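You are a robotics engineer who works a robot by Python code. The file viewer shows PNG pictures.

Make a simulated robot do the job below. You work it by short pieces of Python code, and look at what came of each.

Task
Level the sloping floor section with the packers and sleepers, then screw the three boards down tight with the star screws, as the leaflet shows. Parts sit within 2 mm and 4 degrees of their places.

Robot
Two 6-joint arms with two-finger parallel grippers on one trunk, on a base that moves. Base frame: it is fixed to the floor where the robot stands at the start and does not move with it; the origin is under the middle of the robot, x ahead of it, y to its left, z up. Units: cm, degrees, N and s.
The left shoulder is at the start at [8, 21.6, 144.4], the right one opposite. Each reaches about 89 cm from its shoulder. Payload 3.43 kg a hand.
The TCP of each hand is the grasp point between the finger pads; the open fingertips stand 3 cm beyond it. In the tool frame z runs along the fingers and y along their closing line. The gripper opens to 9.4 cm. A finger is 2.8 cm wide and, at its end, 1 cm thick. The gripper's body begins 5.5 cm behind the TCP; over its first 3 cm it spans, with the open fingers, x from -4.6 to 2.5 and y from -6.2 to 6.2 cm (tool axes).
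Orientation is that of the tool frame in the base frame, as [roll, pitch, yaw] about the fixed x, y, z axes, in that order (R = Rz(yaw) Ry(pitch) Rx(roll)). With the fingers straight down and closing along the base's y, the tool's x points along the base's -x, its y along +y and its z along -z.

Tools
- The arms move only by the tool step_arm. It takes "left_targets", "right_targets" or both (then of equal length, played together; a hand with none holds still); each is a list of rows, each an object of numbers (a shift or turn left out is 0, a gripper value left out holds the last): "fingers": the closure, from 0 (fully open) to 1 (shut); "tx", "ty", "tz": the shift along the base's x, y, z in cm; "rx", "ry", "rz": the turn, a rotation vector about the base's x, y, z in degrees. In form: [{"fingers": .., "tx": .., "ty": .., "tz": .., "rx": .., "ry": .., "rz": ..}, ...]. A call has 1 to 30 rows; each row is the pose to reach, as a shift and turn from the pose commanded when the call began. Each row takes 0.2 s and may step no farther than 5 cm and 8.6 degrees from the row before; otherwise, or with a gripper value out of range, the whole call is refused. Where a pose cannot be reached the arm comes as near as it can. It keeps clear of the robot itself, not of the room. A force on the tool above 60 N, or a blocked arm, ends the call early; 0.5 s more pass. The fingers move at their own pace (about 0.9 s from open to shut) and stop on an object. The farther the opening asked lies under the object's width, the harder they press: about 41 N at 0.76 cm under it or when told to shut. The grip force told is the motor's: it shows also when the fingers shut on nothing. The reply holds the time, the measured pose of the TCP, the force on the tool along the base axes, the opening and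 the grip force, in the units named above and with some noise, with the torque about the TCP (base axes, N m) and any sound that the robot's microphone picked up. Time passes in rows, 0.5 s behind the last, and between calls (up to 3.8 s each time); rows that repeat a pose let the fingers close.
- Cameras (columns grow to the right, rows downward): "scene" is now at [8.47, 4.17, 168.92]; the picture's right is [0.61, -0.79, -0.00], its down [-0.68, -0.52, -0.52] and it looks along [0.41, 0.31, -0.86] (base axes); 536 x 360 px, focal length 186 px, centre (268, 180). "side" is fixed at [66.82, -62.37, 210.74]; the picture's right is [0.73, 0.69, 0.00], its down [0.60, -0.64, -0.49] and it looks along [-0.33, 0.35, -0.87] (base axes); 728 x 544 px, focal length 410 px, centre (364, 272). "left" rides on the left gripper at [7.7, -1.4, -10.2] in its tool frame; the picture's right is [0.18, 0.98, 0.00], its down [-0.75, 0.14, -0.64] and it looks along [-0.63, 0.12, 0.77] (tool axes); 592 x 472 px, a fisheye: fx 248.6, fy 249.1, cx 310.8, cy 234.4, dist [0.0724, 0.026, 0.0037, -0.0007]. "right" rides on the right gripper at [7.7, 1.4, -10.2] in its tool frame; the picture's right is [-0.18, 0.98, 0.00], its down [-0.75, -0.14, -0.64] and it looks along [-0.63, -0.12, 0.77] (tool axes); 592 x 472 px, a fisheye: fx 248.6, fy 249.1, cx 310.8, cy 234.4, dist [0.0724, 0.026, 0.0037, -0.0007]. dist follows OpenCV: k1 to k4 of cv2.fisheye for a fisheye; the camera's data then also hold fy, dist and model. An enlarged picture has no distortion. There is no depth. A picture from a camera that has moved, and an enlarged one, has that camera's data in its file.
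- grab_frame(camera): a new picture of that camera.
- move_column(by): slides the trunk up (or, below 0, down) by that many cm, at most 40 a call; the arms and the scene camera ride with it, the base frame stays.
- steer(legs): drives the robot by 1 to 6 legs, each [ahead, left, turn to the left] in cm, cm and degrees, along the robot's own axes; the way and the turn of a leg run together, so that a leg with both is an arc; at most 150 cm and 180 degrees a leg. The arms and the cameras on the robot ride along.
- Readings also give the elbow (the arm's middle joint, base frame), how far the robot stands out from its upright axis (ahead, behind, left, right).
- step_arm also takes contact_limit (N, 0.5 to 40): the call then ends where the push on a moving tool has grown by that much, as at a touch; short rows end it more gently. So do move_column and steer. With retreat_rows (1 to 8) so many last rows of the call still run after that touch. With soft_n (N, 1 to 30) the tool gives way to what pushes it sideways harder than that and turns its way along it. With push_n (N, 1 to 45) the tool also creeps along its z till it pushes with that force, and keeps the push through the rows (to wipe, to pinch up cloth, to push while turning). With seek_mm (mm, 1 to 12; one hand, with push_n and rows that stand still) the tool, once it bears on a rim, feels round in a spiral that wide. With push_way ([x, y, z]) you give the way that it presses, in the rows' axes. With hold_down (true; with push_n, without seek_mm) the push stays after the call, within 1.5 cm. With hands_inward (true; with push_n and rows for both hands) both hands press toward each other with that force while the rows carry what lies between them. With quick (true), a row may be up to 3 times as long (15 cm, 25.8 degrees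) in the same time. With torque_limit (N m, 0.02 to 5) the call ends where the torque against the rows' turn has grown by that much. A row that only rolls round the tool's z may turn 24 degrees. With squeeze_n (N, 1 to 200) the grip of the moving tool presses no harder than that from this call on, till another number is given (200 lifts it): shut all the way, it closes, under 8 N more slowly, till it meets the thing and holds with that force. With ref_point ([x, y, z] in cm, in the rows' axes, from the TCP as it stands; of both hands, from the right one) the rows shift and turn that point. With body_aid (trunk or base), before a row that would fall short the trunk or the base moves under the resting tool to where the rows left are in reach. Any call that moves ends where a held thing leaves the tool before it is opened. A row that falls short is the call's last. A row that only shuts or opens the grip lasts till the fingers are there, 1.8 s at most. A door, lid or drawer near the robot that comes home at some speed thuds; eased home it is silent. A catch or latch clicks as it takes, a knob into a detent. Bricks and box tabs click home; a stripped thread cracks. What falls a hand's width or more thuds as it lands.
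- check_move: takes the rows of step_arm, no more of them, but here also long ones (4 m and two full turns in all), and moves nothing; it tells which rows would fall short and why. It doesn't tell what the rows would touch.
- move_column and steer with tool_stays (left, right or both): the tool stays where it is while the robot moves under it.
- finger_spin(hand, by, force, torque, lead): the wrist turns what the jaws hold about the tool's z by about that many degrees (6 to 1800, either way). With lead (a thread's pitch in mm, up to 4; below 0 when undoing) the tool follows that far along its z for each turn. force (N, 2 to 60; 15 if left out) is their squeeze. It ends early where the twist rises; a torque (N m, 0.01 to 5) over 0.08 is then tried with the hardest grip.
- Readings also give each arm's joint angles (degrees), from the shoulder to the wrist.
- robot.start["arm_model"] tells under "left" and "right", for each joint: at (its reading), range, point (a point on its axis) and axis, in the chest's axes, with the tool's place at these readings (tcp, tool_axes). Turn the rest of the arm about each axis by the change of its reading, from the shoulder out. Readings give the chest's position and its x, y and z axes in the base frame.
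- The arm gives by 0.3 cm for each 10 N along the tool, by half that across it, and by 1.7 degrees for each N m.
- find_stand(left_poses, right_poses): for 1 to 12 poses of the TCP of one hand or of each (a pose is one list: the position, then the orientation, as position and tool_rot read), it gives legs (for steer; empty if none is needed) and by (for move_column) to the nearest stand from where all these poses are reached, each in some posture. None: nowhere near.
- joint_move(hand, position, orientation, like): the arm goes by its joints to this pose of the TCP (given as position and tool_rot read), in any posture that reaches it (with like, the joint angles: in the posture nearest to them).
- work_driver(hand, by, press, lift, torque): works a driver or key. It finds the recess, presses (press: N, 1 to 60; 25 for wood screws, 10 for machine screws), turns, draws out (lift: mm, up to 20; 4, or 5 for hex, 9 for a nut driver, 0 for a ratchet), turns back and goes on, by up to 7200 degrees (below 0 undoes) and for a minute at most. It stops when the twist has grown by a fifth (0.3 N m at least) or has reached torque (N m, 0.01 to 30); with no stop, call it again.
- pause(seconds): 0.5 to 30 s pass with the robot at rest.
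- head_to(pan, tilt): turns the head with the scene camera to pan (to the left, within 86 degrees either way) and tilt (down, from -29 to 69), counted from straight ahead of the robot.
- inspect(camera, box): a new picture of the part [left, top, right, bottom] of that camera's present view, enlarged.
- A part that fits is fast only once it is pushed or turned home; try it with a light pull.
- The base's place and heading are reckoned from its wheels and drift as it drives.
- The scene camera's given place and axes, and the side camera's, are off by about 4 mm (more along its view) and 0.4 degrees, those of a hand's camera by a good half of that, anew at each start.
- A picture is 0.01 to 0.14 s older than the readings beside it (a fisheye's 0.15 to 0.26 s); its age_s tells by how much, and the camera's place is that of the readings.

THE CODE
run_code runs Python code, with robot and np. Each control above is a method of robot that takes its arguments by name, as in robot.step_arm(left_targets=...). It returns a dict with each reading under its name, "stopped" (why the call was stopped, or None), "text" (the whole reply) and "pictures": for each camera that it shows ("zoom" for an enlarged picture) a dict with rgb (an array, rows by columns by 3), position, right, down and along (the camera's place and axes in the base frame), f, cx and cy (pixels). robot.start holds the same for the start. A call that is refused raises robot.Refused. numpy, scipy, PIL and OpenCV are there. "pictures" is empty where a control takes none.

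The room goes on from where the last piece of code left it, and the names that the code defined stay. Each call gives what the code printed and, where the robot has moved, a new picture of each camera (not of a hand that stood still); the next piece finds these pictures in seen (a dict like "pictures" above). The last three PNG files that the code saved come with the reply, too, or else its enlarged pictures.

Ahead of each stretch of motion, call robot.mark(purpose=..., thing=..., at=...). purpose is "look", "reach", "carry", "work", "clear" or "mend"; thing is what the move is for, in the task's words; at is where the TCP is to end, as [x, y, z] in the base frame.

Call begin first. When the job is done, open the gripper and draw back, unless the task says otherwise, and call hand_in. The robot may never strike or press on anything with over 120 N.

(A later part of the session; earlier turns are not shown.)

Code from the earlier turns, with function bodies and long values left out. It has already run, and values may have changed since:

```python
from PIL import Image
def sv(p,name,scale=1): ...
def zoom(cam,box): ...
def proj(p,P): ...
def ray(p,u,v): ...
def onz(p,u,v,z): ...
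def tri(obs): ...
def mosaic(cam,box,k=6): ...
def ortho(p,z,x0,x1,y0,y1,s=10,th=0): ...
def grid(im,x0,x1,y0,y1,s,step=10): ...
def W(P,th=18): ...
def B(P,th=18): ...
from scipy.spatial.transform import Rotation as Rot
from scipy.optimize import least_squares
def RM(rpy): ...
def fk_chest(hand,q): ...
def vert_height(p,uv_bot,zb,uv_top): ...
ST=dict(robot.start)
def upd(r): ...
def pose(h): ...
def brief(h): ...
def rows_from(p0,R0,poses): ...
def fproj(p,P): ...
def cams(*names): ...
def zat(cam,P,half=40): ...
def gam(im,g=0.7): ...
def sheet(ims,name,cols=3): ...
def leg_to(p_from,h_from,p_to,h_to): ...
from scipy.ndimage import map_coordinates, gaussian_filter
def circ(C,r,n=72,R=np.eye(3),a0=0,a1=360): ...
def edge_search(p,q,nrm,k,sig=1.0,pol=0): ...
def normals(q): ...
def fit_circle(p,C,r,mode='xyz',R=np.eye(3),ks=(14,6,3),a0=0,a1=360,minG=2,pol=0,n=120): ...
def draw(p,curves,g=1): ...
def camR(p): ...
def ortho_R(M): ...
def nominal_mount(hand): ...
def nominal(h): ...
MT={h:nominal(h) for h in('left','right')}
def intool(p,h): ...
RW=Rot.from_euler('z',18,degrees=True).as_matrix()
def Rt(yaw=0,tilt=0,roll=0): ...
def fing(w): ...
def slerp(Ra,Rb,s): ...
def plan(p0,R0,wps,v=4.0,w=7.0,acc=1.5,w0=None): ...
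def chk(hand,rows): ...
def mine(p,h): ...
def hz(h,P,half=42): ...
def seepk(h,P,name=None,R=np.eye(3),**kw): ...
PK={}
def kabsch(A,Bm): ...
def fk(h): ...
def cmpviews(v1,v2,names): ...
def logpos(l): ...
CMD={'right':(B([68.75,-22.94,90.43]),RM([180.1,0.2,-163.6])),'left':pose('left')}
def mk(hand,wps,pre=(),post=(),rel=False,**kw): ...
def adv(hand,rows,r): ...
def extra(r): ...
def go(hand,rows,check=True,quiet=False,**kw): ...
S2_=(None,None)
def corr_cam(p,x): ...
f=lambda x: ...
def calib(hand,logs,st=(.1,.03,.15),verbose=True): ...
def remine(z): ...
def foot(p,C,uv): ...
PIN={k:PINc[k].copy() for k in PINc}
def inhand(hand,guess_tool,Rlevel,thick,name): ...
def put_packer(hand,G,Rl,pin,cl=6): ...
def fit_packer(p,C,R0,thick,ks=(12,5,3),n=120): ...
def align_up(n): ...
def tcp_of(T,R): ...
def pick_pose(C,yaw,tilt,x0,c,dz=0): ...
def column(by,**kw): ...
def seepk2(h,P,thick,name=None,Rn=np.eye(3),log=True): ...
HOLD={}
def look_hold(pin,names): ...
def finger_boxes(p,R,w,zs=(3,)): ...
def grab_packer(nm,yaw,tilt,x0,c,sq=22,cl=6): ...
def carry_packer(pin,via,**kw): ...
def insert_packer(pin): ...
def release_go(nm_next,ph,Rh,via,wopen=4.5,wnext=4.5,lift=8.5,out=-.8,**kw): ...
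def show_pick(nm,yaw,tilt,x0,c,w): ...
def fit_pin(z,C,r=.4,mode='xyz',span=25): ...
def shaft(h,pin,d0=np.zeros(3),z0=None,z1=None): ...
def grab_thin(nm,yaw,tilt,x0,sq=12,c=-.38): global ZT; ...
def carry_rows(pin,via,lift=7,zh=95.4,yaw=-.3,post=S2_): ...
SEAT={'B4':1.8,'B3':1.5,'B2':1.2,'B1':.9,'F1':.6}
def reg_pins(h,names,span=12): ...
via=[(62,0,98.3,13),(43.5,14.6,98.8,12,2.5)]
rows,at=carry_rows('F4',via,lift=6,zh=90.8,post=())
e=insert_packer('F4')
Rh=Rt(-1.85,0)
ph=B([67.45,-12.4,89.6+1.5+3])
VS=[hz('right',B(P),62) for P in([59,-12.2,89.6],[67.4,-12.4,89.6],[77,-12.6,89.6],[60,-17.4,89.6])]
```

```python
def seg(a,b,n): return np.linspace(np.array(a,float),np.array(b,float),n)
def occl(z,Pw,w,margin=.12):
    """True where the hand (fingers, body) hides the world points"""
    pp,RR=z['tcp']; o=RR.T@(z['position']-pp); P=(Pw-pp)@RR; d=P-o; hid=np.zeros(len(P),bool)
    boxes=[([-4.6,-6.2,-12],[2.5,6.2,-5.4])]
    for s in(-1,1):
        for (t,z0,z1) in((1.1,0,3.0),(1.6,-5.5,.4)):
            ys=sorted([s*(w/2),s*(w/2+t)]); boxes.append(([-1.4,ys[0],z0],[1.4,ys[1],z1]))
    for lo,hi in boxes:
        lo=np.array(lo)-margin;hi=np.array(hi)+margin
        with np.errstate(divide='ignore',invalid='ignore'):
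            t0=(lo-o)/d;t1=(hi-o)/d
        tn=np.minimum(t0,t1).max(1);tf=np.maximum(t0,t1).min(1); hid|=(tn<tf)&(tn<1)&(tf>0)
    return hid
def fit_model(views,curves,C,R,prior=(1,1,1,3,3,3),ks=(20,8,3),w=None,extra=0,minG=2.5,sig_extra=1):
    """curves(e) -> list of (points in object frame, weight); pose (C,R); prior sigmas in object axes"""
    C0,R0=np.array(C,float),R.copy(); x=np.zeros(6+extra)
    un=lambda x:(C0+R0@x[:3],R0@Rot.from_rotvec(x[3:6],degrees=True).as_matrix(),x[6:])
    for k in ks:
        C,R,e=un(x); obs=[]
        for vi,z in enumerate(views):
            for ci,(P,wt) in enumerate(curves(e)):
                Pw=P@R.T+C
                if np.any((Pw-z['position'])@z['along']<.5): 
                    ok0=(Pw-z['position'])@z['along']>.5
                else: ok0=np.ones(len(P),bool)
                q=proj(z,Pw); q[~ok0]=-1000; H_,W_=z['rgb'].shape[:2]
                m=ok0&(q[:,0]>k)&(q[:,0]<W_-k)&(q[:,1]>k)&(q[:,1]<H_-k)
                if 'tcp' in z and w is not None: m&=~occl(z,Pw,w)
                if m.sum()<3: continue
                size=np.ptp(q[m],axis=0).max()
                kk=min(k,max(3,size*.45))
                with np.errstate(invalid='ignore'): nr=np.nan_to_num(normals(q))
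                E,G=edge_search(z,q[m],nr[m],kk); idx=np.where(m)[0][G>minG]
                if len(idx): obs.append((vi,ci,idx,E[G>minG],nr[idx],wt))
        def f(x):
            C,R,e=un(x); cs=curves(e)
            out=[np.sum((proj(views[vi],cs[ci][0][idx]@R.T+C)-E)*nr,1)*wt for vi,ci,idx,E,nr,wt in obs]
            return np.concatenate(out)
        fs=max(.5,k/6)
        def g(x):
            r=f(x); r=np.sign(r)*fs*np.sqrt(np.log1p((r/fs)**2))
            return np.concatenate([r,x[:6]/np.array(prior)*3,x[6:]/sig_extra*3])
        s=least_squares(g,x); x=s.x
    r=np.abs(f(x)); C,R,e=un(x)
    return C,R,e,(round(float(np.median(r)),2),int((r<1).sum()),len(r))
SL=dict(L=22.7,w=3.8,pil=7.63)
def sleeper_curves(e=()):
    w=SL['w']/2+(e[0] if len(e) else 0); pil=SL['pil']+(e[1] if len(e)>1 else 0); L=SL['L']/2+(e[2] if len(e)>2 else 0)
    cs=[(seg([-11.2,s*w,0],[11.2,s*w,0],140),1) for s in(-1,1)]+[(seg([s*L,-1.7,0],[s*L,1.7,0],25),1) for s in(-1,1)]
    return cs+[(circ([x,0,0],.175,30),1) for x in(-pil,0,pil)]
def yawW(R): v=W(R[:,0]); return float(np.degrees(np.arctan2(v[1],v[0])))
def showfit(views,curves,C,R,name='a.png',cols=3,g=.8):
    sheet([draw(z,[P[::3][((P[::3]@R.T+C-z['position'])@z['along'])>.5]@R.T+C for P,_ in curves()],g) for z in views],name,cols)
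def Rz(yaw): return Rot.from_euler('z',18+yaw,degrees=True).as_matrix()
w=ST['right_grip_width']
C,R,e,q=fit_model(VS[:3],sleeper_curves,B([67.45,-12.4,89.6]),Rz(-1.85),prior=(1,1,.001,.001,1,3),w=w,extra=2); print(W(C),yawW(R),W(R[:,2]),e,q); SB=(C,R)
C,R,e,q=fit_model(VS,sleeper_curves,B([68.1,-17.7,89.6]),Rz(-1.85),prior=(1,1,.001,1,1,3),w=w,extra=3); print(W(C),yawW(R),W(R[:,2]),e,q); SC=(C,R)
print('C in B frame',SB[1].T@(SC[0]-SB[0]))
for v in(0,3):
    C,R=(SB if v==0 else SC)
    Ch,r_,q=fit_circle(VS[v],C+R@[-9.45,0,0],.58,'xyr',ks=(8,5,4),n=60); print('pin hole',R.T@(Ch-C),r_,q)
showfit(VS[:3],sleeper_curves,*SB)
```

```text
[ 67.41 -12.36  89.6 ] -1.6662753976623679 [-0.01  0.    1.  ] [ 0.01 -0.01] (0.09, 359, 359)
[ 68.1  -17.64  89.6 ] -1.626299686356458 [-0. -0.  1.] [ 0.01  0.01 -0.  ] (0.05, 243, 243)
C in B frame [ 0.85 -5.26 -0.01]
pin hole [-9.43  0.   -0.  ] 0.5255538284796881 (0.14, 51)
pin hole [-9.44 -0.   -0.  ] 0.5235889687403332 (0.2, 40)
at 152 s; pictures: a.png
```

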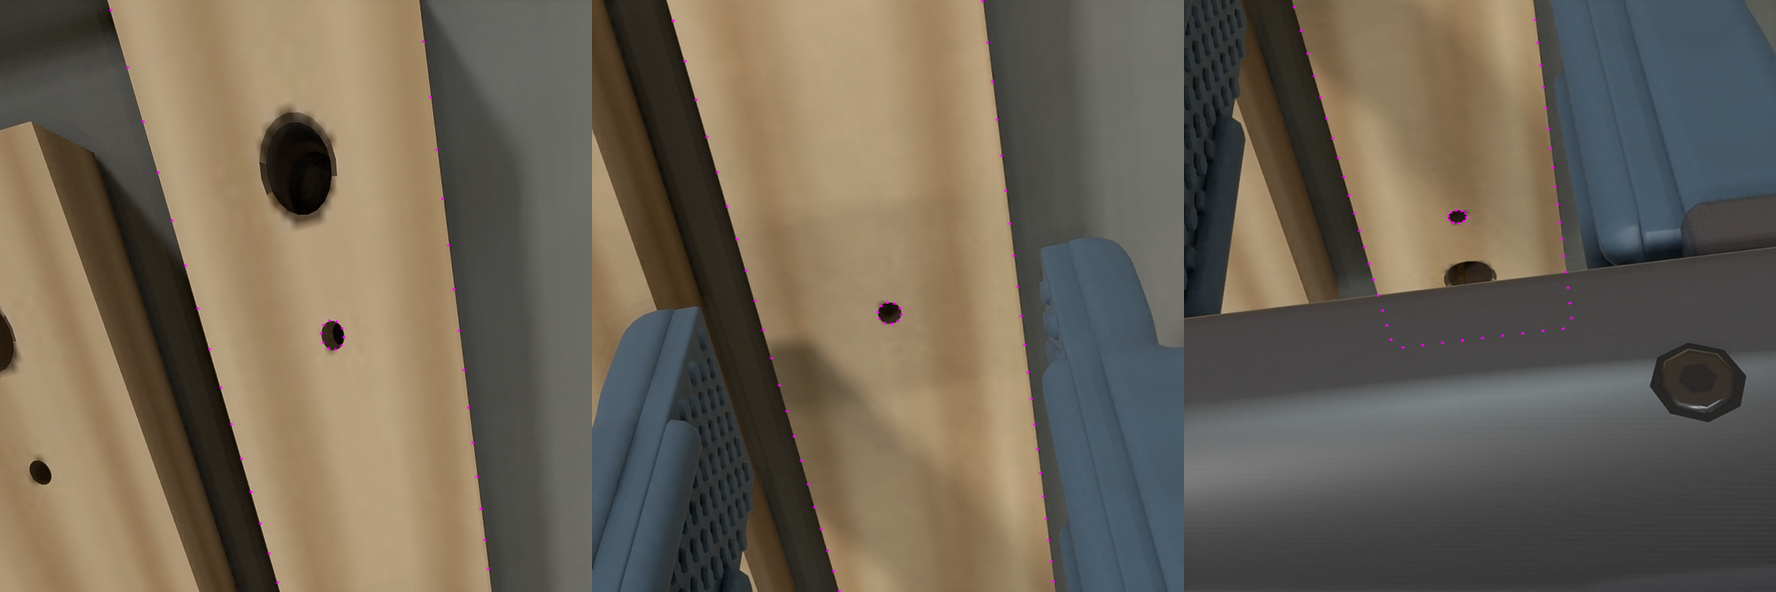

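```python
SL.update(L=22.6,w=3.8,pil=7.6)
for i,k in enumerate('4321'): PIN['F'+k]=B([42.50+.05*i,14.375+10*i,94.4])
FYAW=-.29
def grab_sleeper(C,R,depth=1.7,flip=0,dy=0,sq=35):
    Rg=Rt(yawW(R)+flip); pg=C+[0,0,3-depth]+R[:,1]*dy
    robot.mark(purpose='reach',thing='sleeper',at=pg.tolist())
    go('right',mk('right',[(pg+[0,0,depth+.5],Rg,.2),(pg,Rg)],v=1.0,acc=.5,rel=True),contact_limit=4)
    assert ST['stopped'] is None
    go('right',[dict(fingers=1.0)],squeeze_n=sq)
    assert 3.45<ST['right_grip_width']<3.85
    p,Rr=pose('right'); G=Rr.T@(C-p); G[1]=0.03
    HOLD.update(nm='sleeper',G=G,Ro=Rr.T@(Rr@np.diag([-1.,1,-1])))
def sl_target(n,z,du=0,d=np.zeros(3),dyaw=0):
    """tool pose that puts the held sleeper's underside at height z over pin pair n"""
    Ro=Rz(FYAW+dyaw); Rtool=Ro@HOLD['Ro'].T; c=(PIN['F%d'%n]+PIN['B%d'%n])/2+d; c[2]=z+2.5+d[2]
    return c+B([du,0,0])-Rtool@HOLD['G'],Rtool
grab_sleeper(SB[0]+[0,0,.05],SB[1])
p,R=CMD['right']
wps=[(p+[0,0,7],R,4),(B([64,-3,101.6]),Rt(-1),6),(B([56,20,101.8]),Rt(-.3),10),(*sl_target(1,97.6,-1.2),2),(*sl_target(1,95.5,-.9),.8),sl_target(1,95.2)]
rows=mk('right',wps,post=S2_); print(len(rows),chk('right',rows))
print(chk('right',mk('right',wps+[sl_target(1,92.2)])[:30]))
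```

```text
right t 153.8 W [ 67.51 -12.19  90.9 ] rot [179.8, -0.4, -163.9] F [1.3, 0.6, 0.0] T [-0.02, -0.02, 0.0] w 4.25 gf 0.1 stop None
   err [0.1  0.15 0.02] [ 0.31  0.29 -0.18]
right t 154.7 W [ 67.53 -12.17  90.9 ] rot [179.8, -0.5, -163.9] F [-1.3, 0.1, 0.8] T [0.03, 0.0, -0.04] w 3.75 gf 32.0 stop None
   err [0.12 0.16 0.02] [ 0.31  0.39 -0.19]
22 every row is in reach
every row is in reach
at 155 s; pictures: scene, right, side
```

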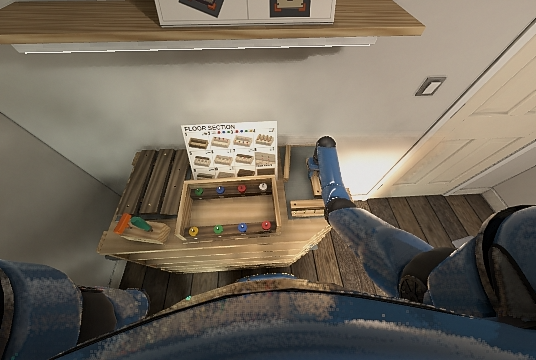

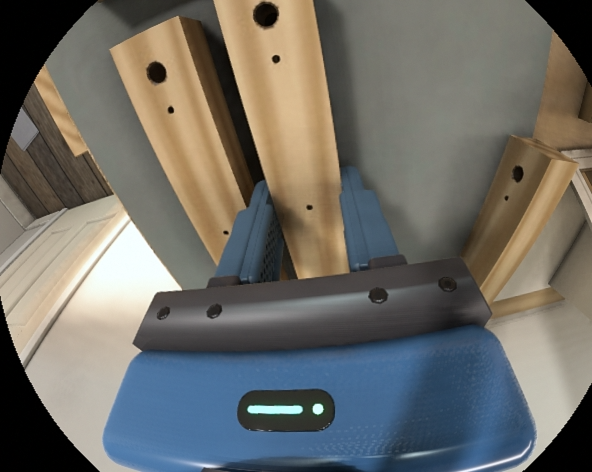

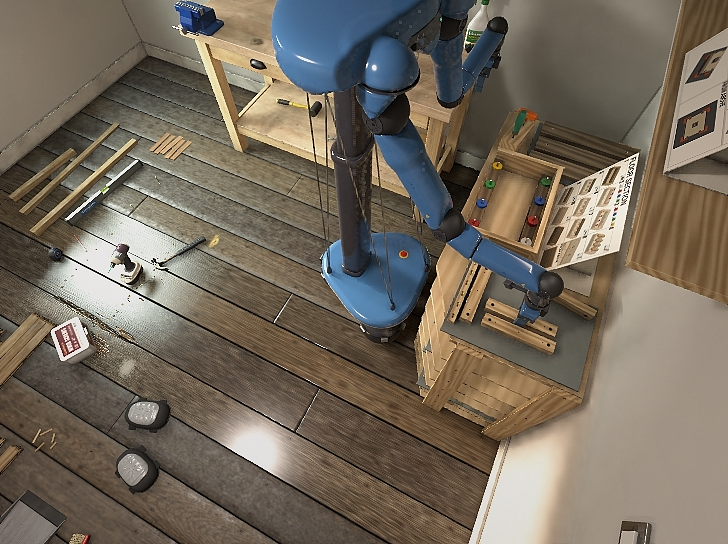

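```python
p,R=CMD['right']
wps=[(p+[0,0,7],R,4),(B([62.5,-3,102.6]),Rt(-1,5),5),(B([55,17,102.6]),Rt(-.3,4),10),(*sl_target(1,97.8,-1.3),2),(*sl_target(1,95.6,-1.0),.8),sl_target(1,95.3,-.2)]
rows=mk('right',wps,post=S2_); print(len(rows))
robot.mark(purpose='carry',thing='sleeper',at=sl_target(1,92.5)[0].tolist())
go('right',rows)
def look_sleeper(names):
    p,R=pose('right'); C=p+R@HOLD['G']; Ro=R@HOLD['Ro']; w=ST['right_grip_width']
    V=[hz('right',C+Ro@[x,0,0],62) for x in(-8.3,0)]
    C,Ro,e,q=fit_model(V,sleeper_curves,C,Ro,prior=(1,1,.5,.05,3,2),w=w); print('sleeper',W(C),'yaw',round(yawW(Ro),2),'up',np.degrees(W(Ro[:,2])[:2]),q,'tool',R.T@(C-p))
    HOLD['G']=R.T@(C-p); HOLD['Ro']=R.T@Ro
    ims=[draw(z,[P[::3][((P[::3]@Ro.T+C-z['position'])@z['along'])>.5]@Ro.T+C for P,_ in sleeper_curves()],.8) for z in V]
    ob=[]
    for k in names:
        P=np.r_[PIN[k][:2],92.5]; z=hz('right',P,50); Cc,_,q=fit_circle(z,P,1.8,ks=(45,20,8,3)); Cc,Rn,q=fit_packer(z,Cc,np.eye(3),SEAT[k],ks=(6,3))
        d0=Cc-P if q[1]>80 else np.zeros(3)
        print('   packer',k,W(Cc-P),np.degrees(W(Rn[:,2])[:2]),q)
        if q[1]>80: ob.append((P,Cc,z['position'],.04,.006))
        z2=hz('right',PIN[k],42); Cp,_,q=fit_pin(z2,PIN[k]+d0,span=12); print('   pin',k,W(Cp-PIN[k]),q)
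        if q[1]>=35 and np.linalg.norm(Cp-PIN[k]-d0)<.5: ob.append((PIN[k],Cp,z2['position'],0,.015))
        ims.append(draw(z,[circ(Cc,1.8,36,Rn),circ(Cp,.4,12)],.8))
    sheet(ims,'a.png',3)
    return ob
def frame_fit(ob,n):
    c=(PIN['F%d'%n]+PIN['B%d'%n])/2
    def f(x):
        out=[x[:3]/.3,x[3:]/[.2,.3,.3]]; R=(RW@Rot.from_rotvec(x[3:],degrees=True).as_matrix()@RW.T)
        for P,C,o,s0,sd in ob:
            L=np.linalg.norm(C-o);d=(C-o)/L;e=c+R@(P-c)+x[:3]-C;ea=e@d; out.append((e-ea*d)/(s0+.0012*L)+ea*d/(s0+sd*L))
        return np.concatenate(out)
    s=least_squares(f,np.zeros(6)); print('frame shift',W(s.x[:3]),'rot',s.x[3:],'res',np.abs(s.fun).max().round(1))
    HOLD['d']=s.x[:3];HOLD['dyaw']=s.x[5]
    pt,Rt_=sl_target(n,95.3,0,HOLD['d'],HOLD['dyaw']); p,R=pose('right')
    print('to go',W(pt-p),RW.T@Rot.from_matrix(Rt_@R.T).as_rotvec(degrees=True))
ob=look_sleeper(['F2','B2','F3','B3']); frame_fit(ob,1)
```

```text
22
right t 159.2 W [52.   44.22 99.06] rot [179.8, -0.2, -162.3] F [0.3, -0.9, -1.2] T [-0.01, -0.02, 0.01] w 3.75 gf 31.7 stop None
   err [ 0.04 -0.08  0.01] [ 0.2   0.2  -0.01]
sleeper [51.86 44.25 97.75] yaw -0.29 up [-0.37 -0.2 ] (0.11, 164, 165) tool [0.13 0.03 1.31]
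   packer F2 [ 0.06  0.07 -0.14] [-0.34  0.02] (0.06, 149)
   pin F2 [-0.02 -0.06 -0.27] (0.15, 51)
   packer B2 [ 0.85 -0.45 -0.42] [-5.54  2.85] (0.55, 29)
   pin B2 [-0.64  0.41  0.77] (0.4, 16)
   packer F3 [ 0.01  0.08 -0.13] [-0.43  0.17] (0.07, 151)
   pin F3 [-0.   -0.07 -0.2 ] (0.12, 42)
   packer B3 [ 0.06  0.1  -0.05] [-0.24  0.04] (0.07, 149)
   pin B3 [-0.15  0.25  0.09] (0.2, 50)
frame shift [-0.    0.06 -0.08] rot [ 0.02 -0.2   0.03] res 0.7
to go [ 0.2   0.14 -0.03] [-0.2   0.37  0.03]
at 159 s; pictures: scene, right, side, a.png
```

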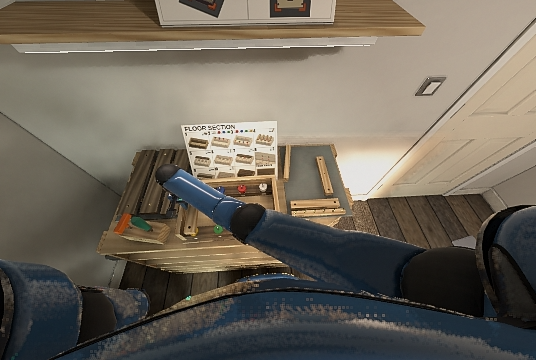

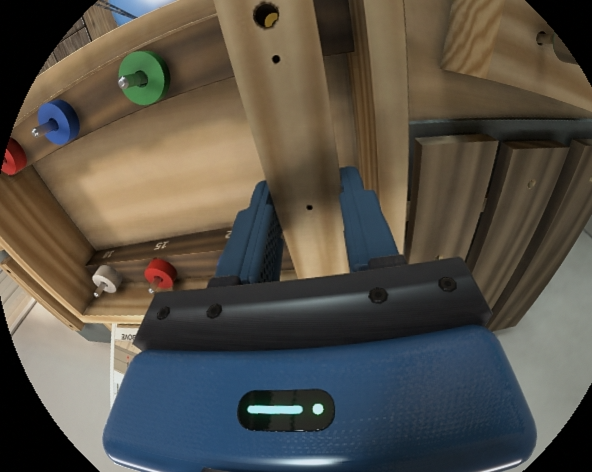

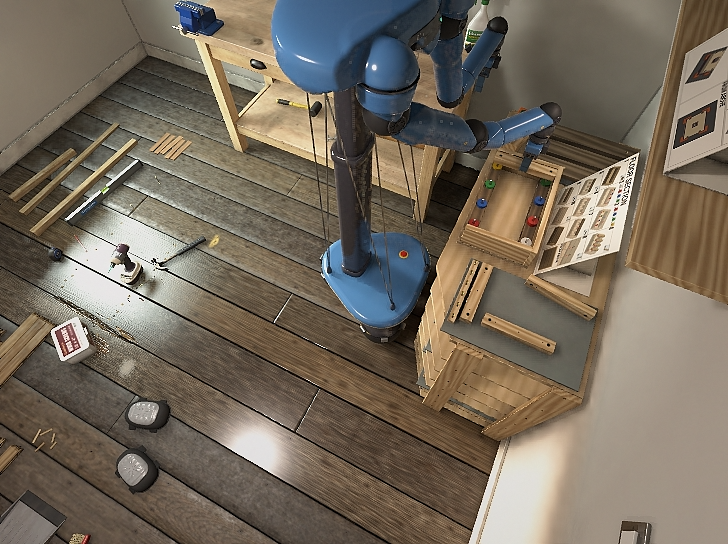

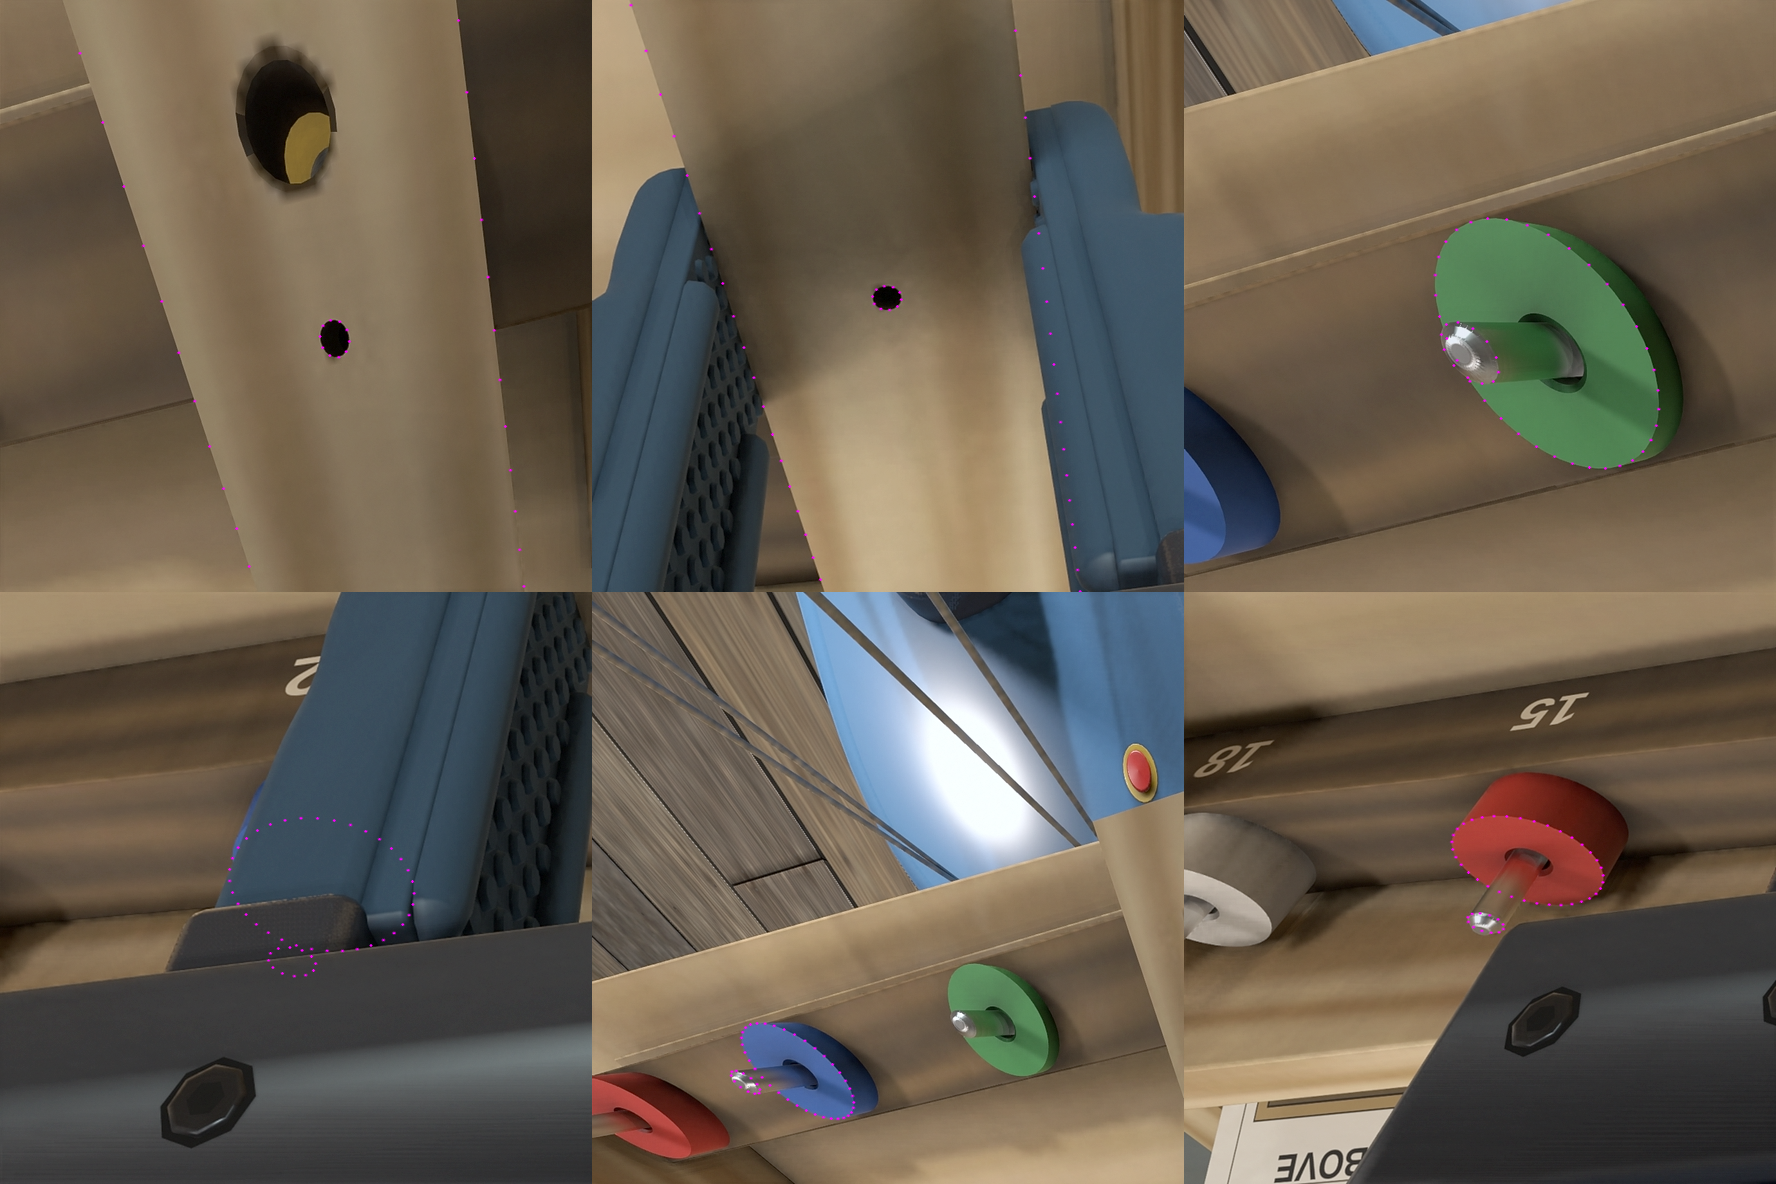

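```python
t,Rm=MT['right']; Rc=Rot.from_rotvec([0,.27,0],degrees=True).as_matrix(); c=np.array([0,0,3.])
MT['right']=(c+Rc@(t-c),Rc@Rm)
ob=look_sleeper(['F2','F3','B3','B4']); frame_fit(ob,1)
Image.new('RGB',(8,8)).save('a.png')
```

```text
sleeper [51.87 44.25 97.75] yaw -0.28 up [-0.13 -0.2 ] (0.12, 165, 167) tool [0.13 0.03 1.31]
   packer F2 [ 0.04  0.07 -0.09] [-0.05  0.03] (0.07, 149)
   pin F2 [-0.03 -0.04 -0.19] (0.17, 52)
   packer F3 [-0.01  0.08 -0.09] [-0.17  0.15] (0.07, 151)
   pin F3 [-0.01 -0.06 -0.15] (0.16, 42)
   packer B3 [ 0.04  0.09 -0.1 ] [0.03 0.06] (0.06, 149)
   pin B3 [-0.14  0.22  0.03] (0.18, 48)
   packer B4 [ 0.07  0.07 -0.08] [-0.01  0.04] (0.07, 137)
   pin B4 [-0.31  0.66  0.17] (0.29, 51)
frame shift [-0.02  0.06 -0.08] rot [ 0.02 -0.02  0.08] res 0.7
to go [ 0.16  0.14 -0.03] [-0.2   0.13  0.07]
at 159 s; pictures: a.png
```

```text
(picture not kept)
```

```python
def insert_sleeper(n):
    d,dy=HOLD['d'],HOLD['dyaw']; p,R=pose('right'); z0=(p+R@HOLD['G'])[2]-2.5-d[2]
    go('right',mk('right',[(*sl_target(n,min(z0-.15,95.0),0,d,dy),.1),sl_target(n,92.25,0,d,dy)],v=.7,acc=.35,rel=True),contact_limit=12,soft_n=2)
    p,R=pose('right'); b=p+R@HOLD['G']-[0,0,2.5]; e=b-np.r_[((PIN['F%d'%n]+PIN['B%d'%n])/2)[:2],92.5]-d; print('underside',W(b),'miss',W(e))
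    F=np.array(ST['right_ft_force']); CMD['right']=(p-[0,0,.03*max(F[2],0)],R); return e[2]
e=insert_sleeper(1); assert abs(e)<.35
Rh=Rt(yawW(SC[1])); ph=SC[0]+[0,0,4.5]
release_go('sleeper',ph,Rh,[(52.5,43.5,99,1,3),(57,14,99,4),(66,-14,95,1,4)],wopen=4.25,wnext=4.8)
def see_sleeper(C,R,flip=0):
    V=[hz('right',C+R@[x,0,0],62) for x in(-8.3,0,7.6)]
    C,R,e,q=fit_model(V,sleeper_curves,C,R,prior=(1,1,.3,.2,.3,3),w=ST['right_grip_width'],ks=(30,12,4)); print(W(C),yawW(R),np.degrees(W(R[:,2])[:2]),q)
    showfit(V,sleeper_curves,C,R); return C,R
SC=see_sleeper(*SC)
```

```text
right t 161.0 W [52.16 44.42 96.23] rot [180.0, -0.4, -162.3] F [0.8, -1.5, 3.3] T [-0.04, 0.11, 0.07] w 3.75 gf 32.5 stop None
   err [ 0.04 -0.02  0.26] [ 0.2   0.27 -0.08]
underside [52.02 44.45 92.42] miss [-0.    0.06  0.  ]
23 rows
right t 167.6 W [ 68.1  -17.65  94.1 ] rot [-179.9, 0.1, -163.6] F [0.9, -0.9, -0.4] T [-0.01, 0.03, -0.02] w 4.82 gf 0.1 stop None
   err [ 0.   -0.01  0.  ] [-0.1  -0.1   0.03]
[ 68.23 -17.65  89.59] -1.579677537021427 [-0.09 -0.11] (0.16, 287, 293)
at 168 s; pictures: scene, right, side, a.png
```

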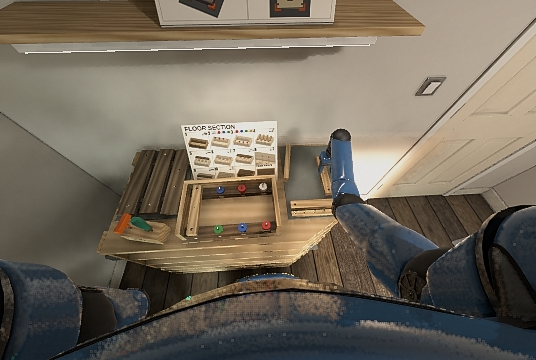

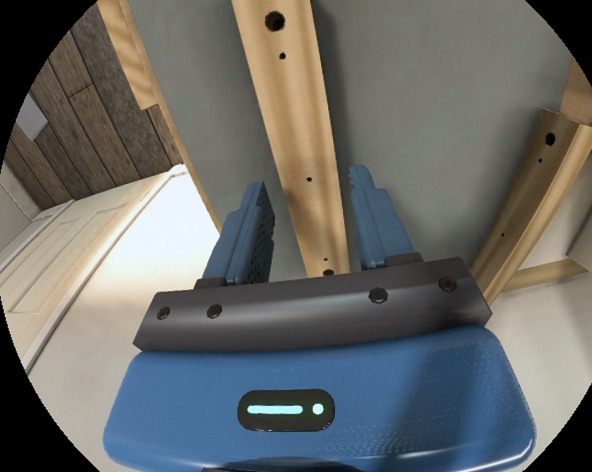

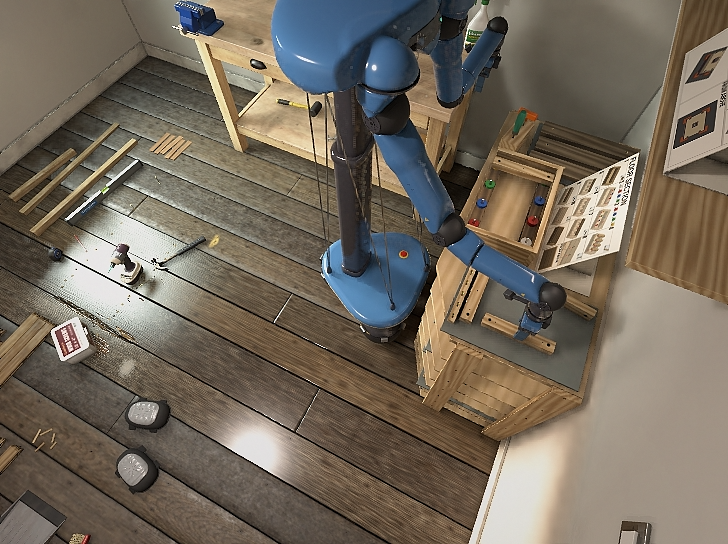

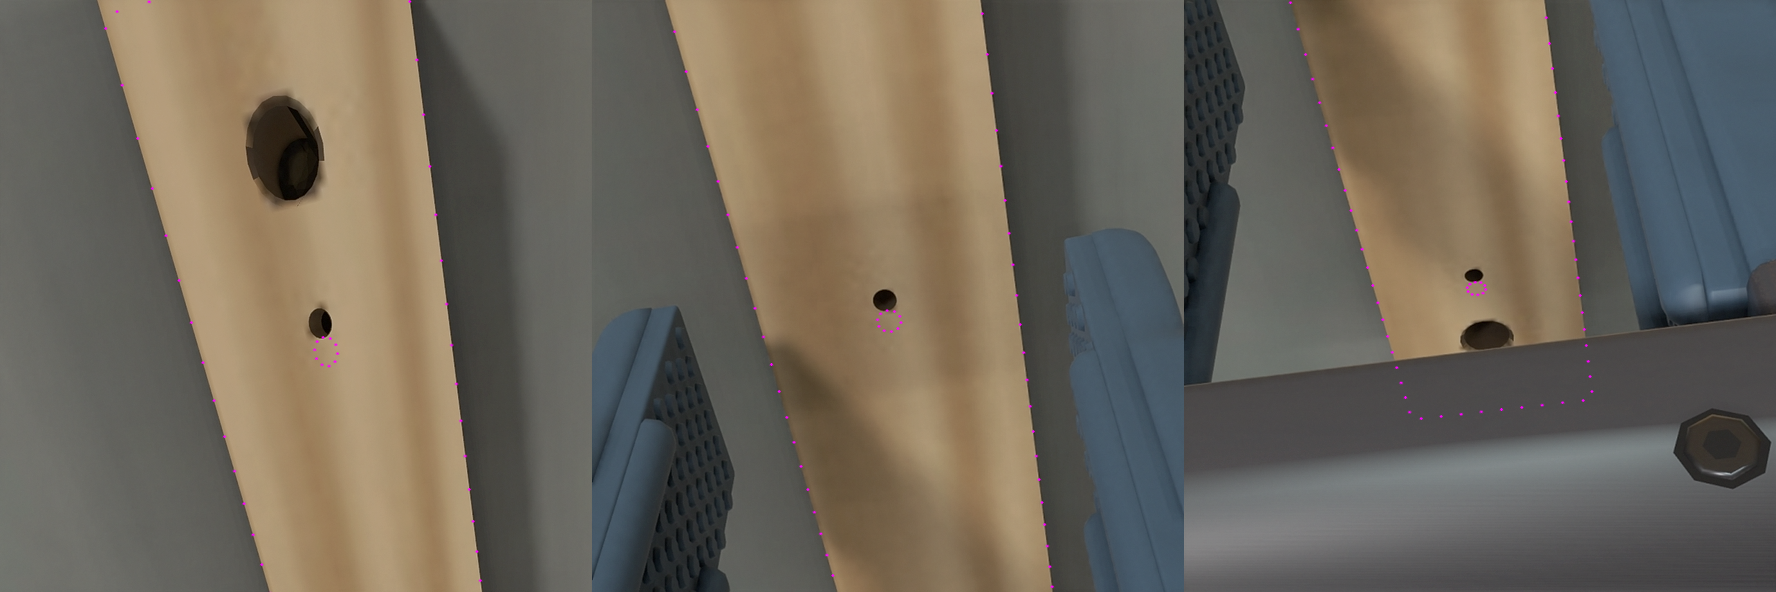

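```python
def darkblob(z,P,span=55,sig=5):
    g=gaussian_filter(z['rgb'].astype(float).mean(-1),sig)/gaussian_filter(z['rgb'].astype(float).mean(-1),sig*4); u,v=proj(z,P)
    yy,xx=np.mgrid[:g.shape[0],:g.shape[1]]; g=np.where(np.hypot(xx-u,yy-v)<span,g,9); i,j=np.unravel_index(g.argmin(),g.shape); return j+.5,i+.5
def init_mid(V,C,R):
    u,v=darkblob(V[1],C); d=ray(V[1],u,v); o=V[1]['position']; return o+d*((C-o)@R[:,2])/(d@R[:,2])
def see_sleeper(C,R):
    V=[hz('right',C+R@[x,0,0],62) for x in(-8.3,0,7.6)]; C=init_mid(V,C,R)
    C,R,e,q=fit_model(V,sleeper_curves,C,R,prior=(1,1,.3,.2,.3,3),w=ST['right_grip_width'],ks=(16,8,3)); print(W(C),yawW(R),np.degrees(W(R[:,2])[:2]),q)
    showfit(V,sleeper_curves,C,R,'b.png'); return C,R
import inspect as _i
def look_sleeper(names):
    p,R=pose('right'); C=p+R@HOLD['G']; Ro=R@HOLD['Ro']; w=ST['right_grip_width']
    V=[hz('right',C+Ro@[x,0,0],62) for x in(-8.3,0)]; C=init_mid(V,C,Ro)
    C,Ro,e,q=fit_model(V,sleeper_curves,C,Ro,prior=(1,1,.5,.05,3,2),w=w,ks=(16,8,3)); print('sleeper',W(C),'yaw',round(yawW(Ro),2),'up',np.degrees(W(Ro[:,2])[:2]),q,'tool',R.T@(C-p))
    HOLD['G']=R.T@(C-p); HOLD['Ro']=R.T@Ro
    ims=[draw(z,[P[::3][((P[::3]@Ro.T+C-z['position'])@z['along'])>.5]@Ro.T+C for P,_ in sleeper_curves()],.8) for z in V]
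    ob=[]
    for k in names:
        P=np.r_[PIN[k][:2],92.5]; z=hz('right',P,50); Cc,_,q=fit_circle(z,P,1.8,ks=(45,20,8,3)); Cc,Rn,q=fit_packer(z,Cc,np.eye(3),SEAT[k],ks=(6,3))
        d0=Cc-P if q[1]>80 else np.zeros(3)
        print('   packer',k,W(Cc-P),np.degrees(W(Rn[:,2])[:2]),q)
        if q[1]>80: ob.append((P,Cc,z['position'],.04,.006))
        z2=hz('right',PIN[k],42); Cp,_,q=fit_pin(z2,PIN[k]+d0,span=12); print('   pin',k,W(Cp-PIN[k]),q)
        if q[1]>=35 and np.linalg.norm(Cp-PIN[k]-d0)<.5: ob.append((PIN[k],Cp,z2['position'],0,.015))
        ims.append(draw(z,[circ(Cc,1.8,36,Rn),circ(Cp,.4,12)],.8))
    sheet(ims,'a.png',3)
    return ob
SC=see_sleeper(*SC)
grab_sleeper(*SC)
p,R=CMD['right']
wps=[(p+[0,0,7],R,4),(B([62.5,-5,102.6]),Rt(-1,5),5),(B([54.5,17,102.6]),Rt(-.3,4),8),(*sl_target(2,97.8,-1.3),2),(*sl_target(2,95.6,-1.0),.8),sl_target(2,95.3,-.1)]
rows=mk('right',wps,post=S2_); print(len(rows))
robot.mark(purpose='carry',thing='sleeper',at=sl_target(2,92.5)[0].tolist())
go('right',rows)
ob=look_sleeper(['F3','F4','B4']); frame_fit(ob,2)
```

```text
[ 67.89 -17.64  89.58] -1.5898636854265418 [-0.02 -0.11] (0.07, 369, 369)
right t 169.4 W [ 67.87 -17.71  90.79] rot [-179.9, 0.1, -163.6] F [0.7, 0.3, 0.6] T [-0.02, 0.01, 0.02] w 4.82 gf 0.0 stop None
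   err [-0.02 -0.08 -0.09] [-0.21 -0.19  0.02]
right t 170.6 W [ 67.86 -17.68  90.76] rot [-180.0, 0.1, -163.6] F [0.6, 0.6, 1.0] T [0.06, -0.14, -0.01] w 3.71 gf 31.9 stop None
   err [-0.03 -0.06 -0.12] [-0.11 -0.2   0.02]
21
right t 174.8 W [51.88 34.08 98.94] rot [-180.0, 0.1, -162.3] F [0.4, -0.2, -0.2] T [-0.03, -0.01, 0.0] w 3.71 gf 32.6 stop None
   err [ 0.01 -0.22 -0.04] [-0.   -0.1  -0.01]
sleeper [52.01 34.1  97.77] yaw -0.32 up [ 0.02 -0.  ] (0.13, 156, 157) tool [-0.13  0.03  1.17]
   packer F3 [ 0.04 -0.05  0.03] [-0.13  0.11] (0.07, 148)
   pin F3 [ 0.04 -0.15 -0.06] (0.14, 56)
   packer F4 [ 0.1  -0.06  0.02] [-0.21  0.28] (0.06, 146)
   pin F4 [0.07 0.03 0.12] (0.15, 49)
   packer B4 [ 0.13 -0.06  0.07] [-0.07  0.12] (0.07, 138)
   pin B4 [-0.5   0.64  0.53] (0.16, 45)
frame shift [ 0.03 -0.05  0.06] rot [-0.   -0.08  0.11] res 0.5
to go [0.02 0.18 0.09] [-0.   -0.02  0.14]
at 175 s; pictures: scene, right, side, b.png, a.png
```

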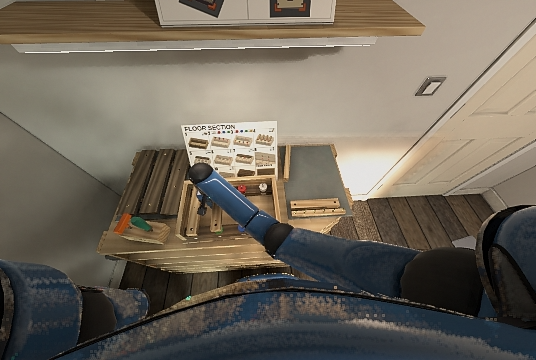

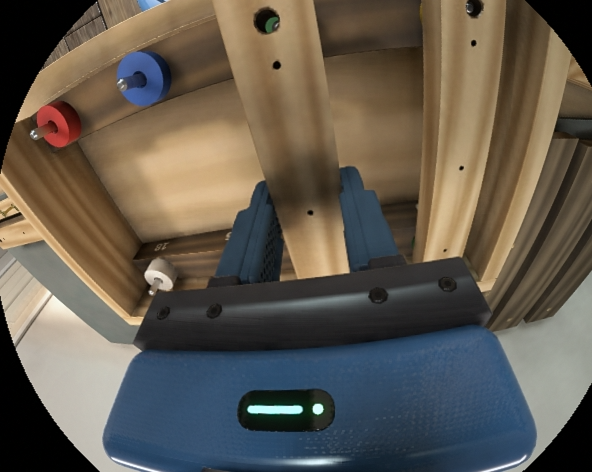

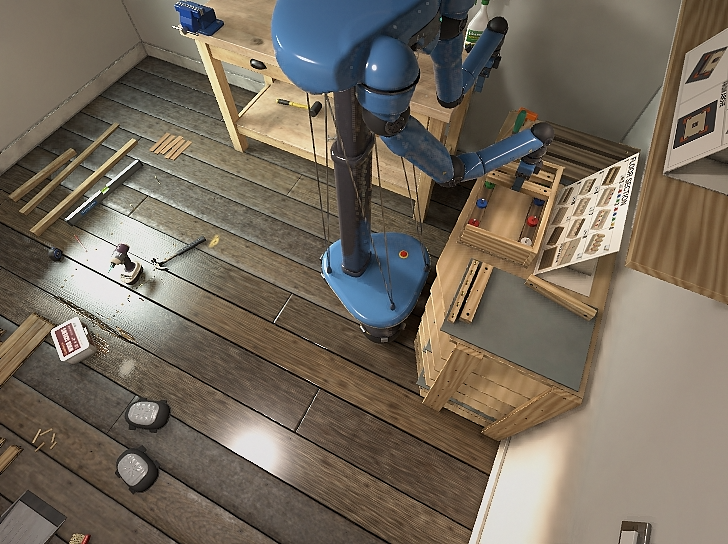

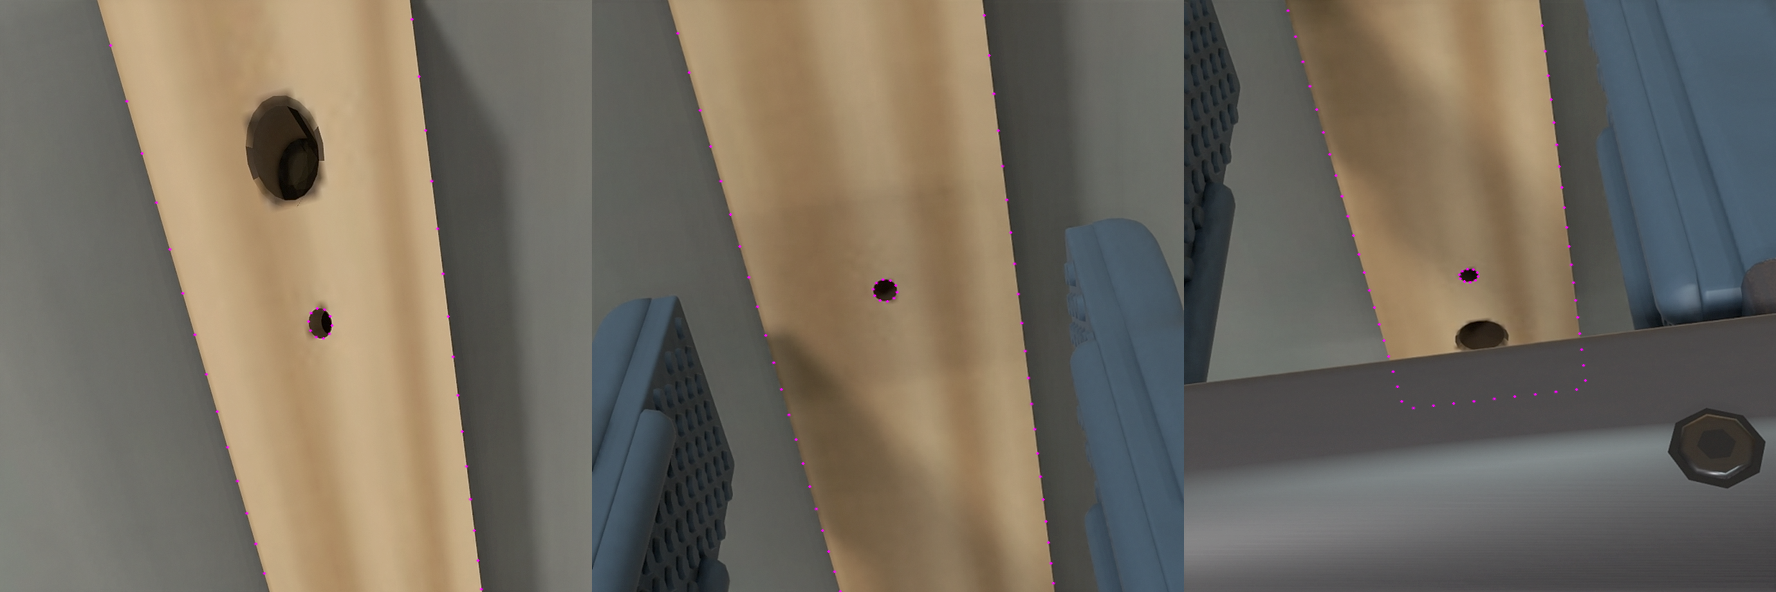

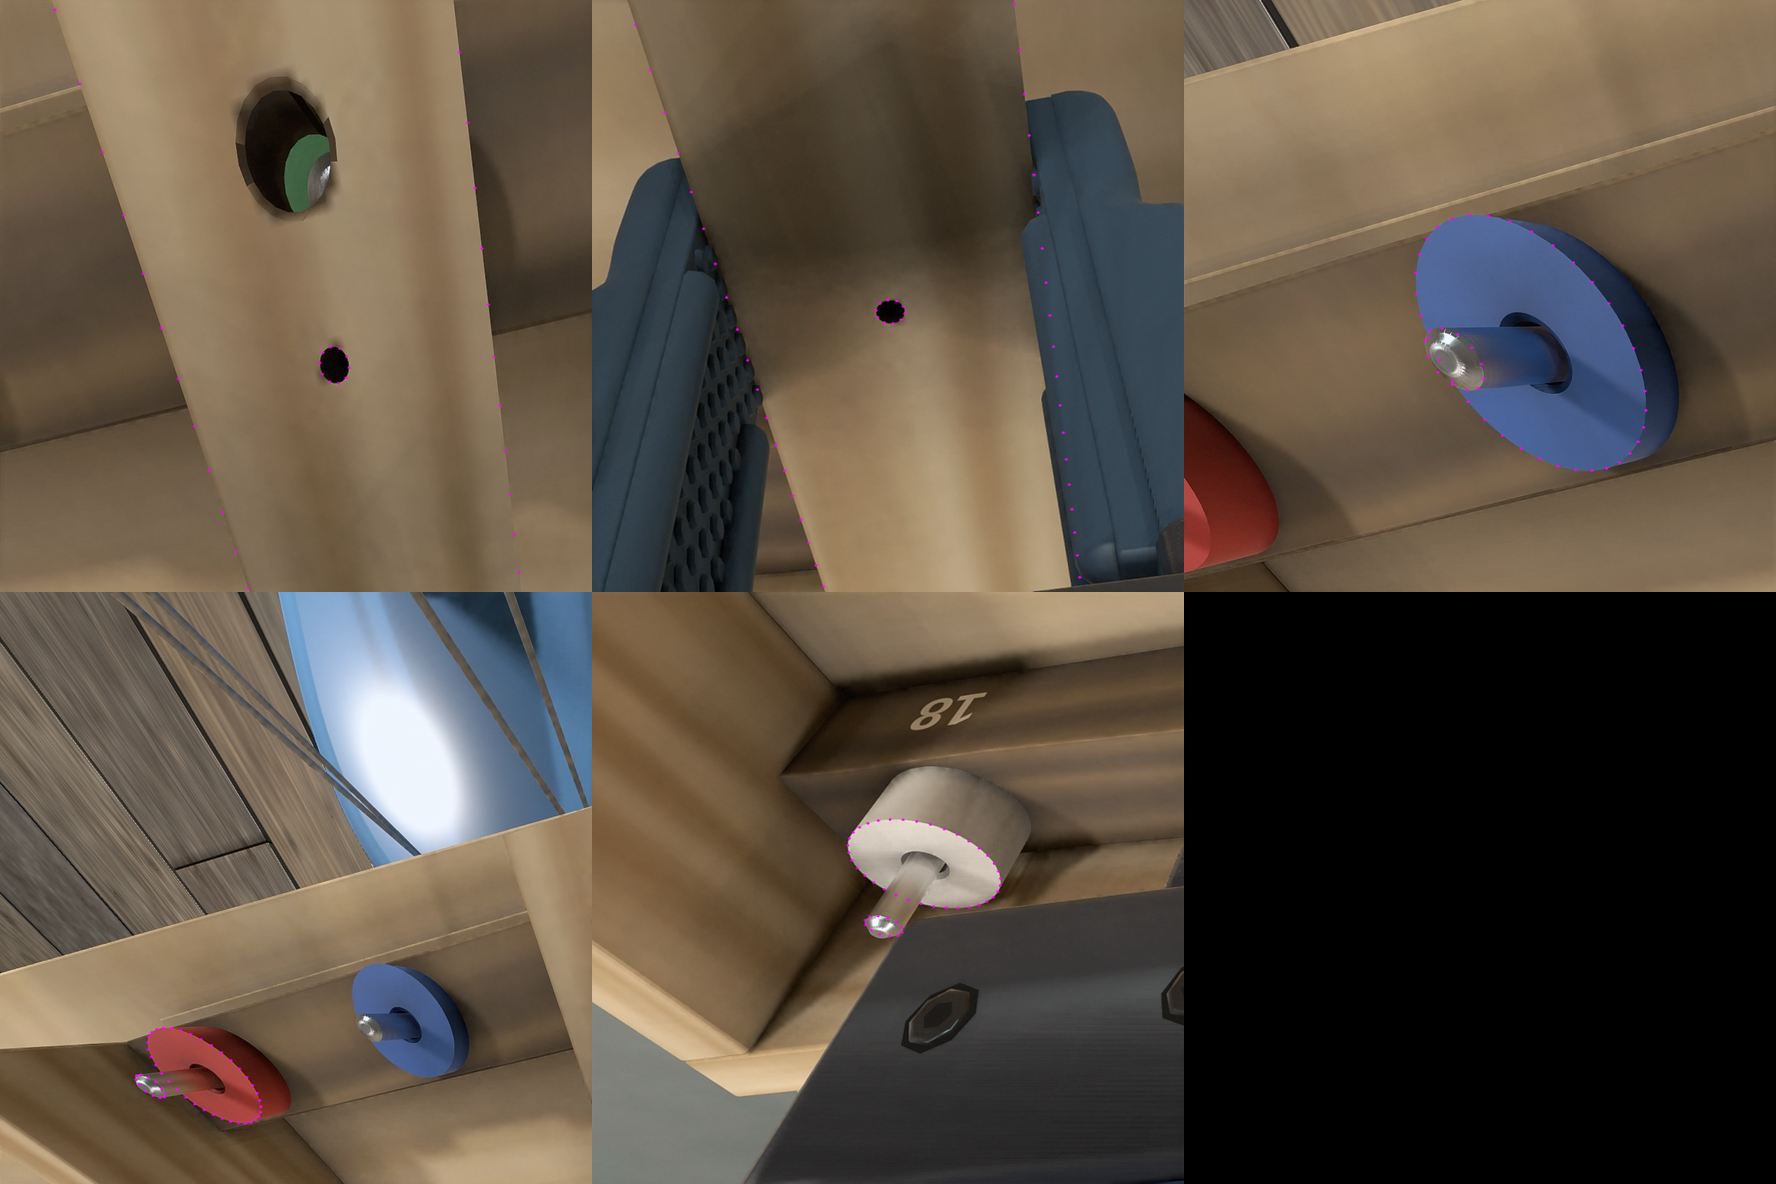

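```python
e=insert_sleeper(2); assert abs(e)<.35
p,R=CMD['right']
robot.mark(purpose='clear',thing='sleeper',at=(p+[0,0,4]).tolist())
go('right',[dict(fingers=fing(4.6))],quiet=True)
column(4)
SD=(B([52.1,-9.25,89.6]),Rz(88.4))
p,R=CMD['right']; ph=SD[0]+[0,0,5.6]+B([0,-.7,0])
rows=mk('right',[(B([52.5,28,102]),Rt(10),4),(B([53,5,102]),Rt(60),6,4.3),(ph,Rt(88.4))],post=S2_); print(len(rows))
robot.mark(purpose='reach',thing='sleeper',at=(ph-[0,0,4]).tolist())
go('right',rows)
SD=see_sleeper(*SD)
VD=[hz('right',B([49,v_,89]),50) for v_ in(-17,-12.3,-8)]
sheet([z['rgb'] for z in VD],'a.png')
```

```text
right t 176.7 W [51.92 34.44 96.15] rot [-179.9, 0.1, -162.3] F [0.6, -1.4, 3.4] T [-0.13, 0.16, 0.01] w 3.71 gf 32.1 stop None
   err [ 0.03 -0.04  0.13] [-0.1  -0.08 -0.15]
underside [52.05 34.47 92.48] miss [ 0.02  0.18 -0.08]
left [ 23.76  81.31 104.38] err [-0.14  0.14 -0.16] [0.1, 0.8, 0.3]
right [ 51.9  34.5 100. ] err [-0.02  0.06 -0.05] [0.0, -0.8, 0.0]
chest [1.08, 18.12, 148.58]
18
right t 183.2 W [ 52.02 -10.01  95.4 ] rot [179.8, -0.2, -73.7] F [0.3, 0.1, -1.5] T [0.03, 0.02, -0.01] w 4.33 gf 0.0 stop None
   err [-0.08 -0.06  0.2 ] [-0.19  0.21 -0.1 ]
[52.03 -9.33 89.65] 88.40617506826923 [-0.01  0.07] (0.1, 420, 420)
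at 183 s; pictures: scene, right, left, side, b.png, a.png
```

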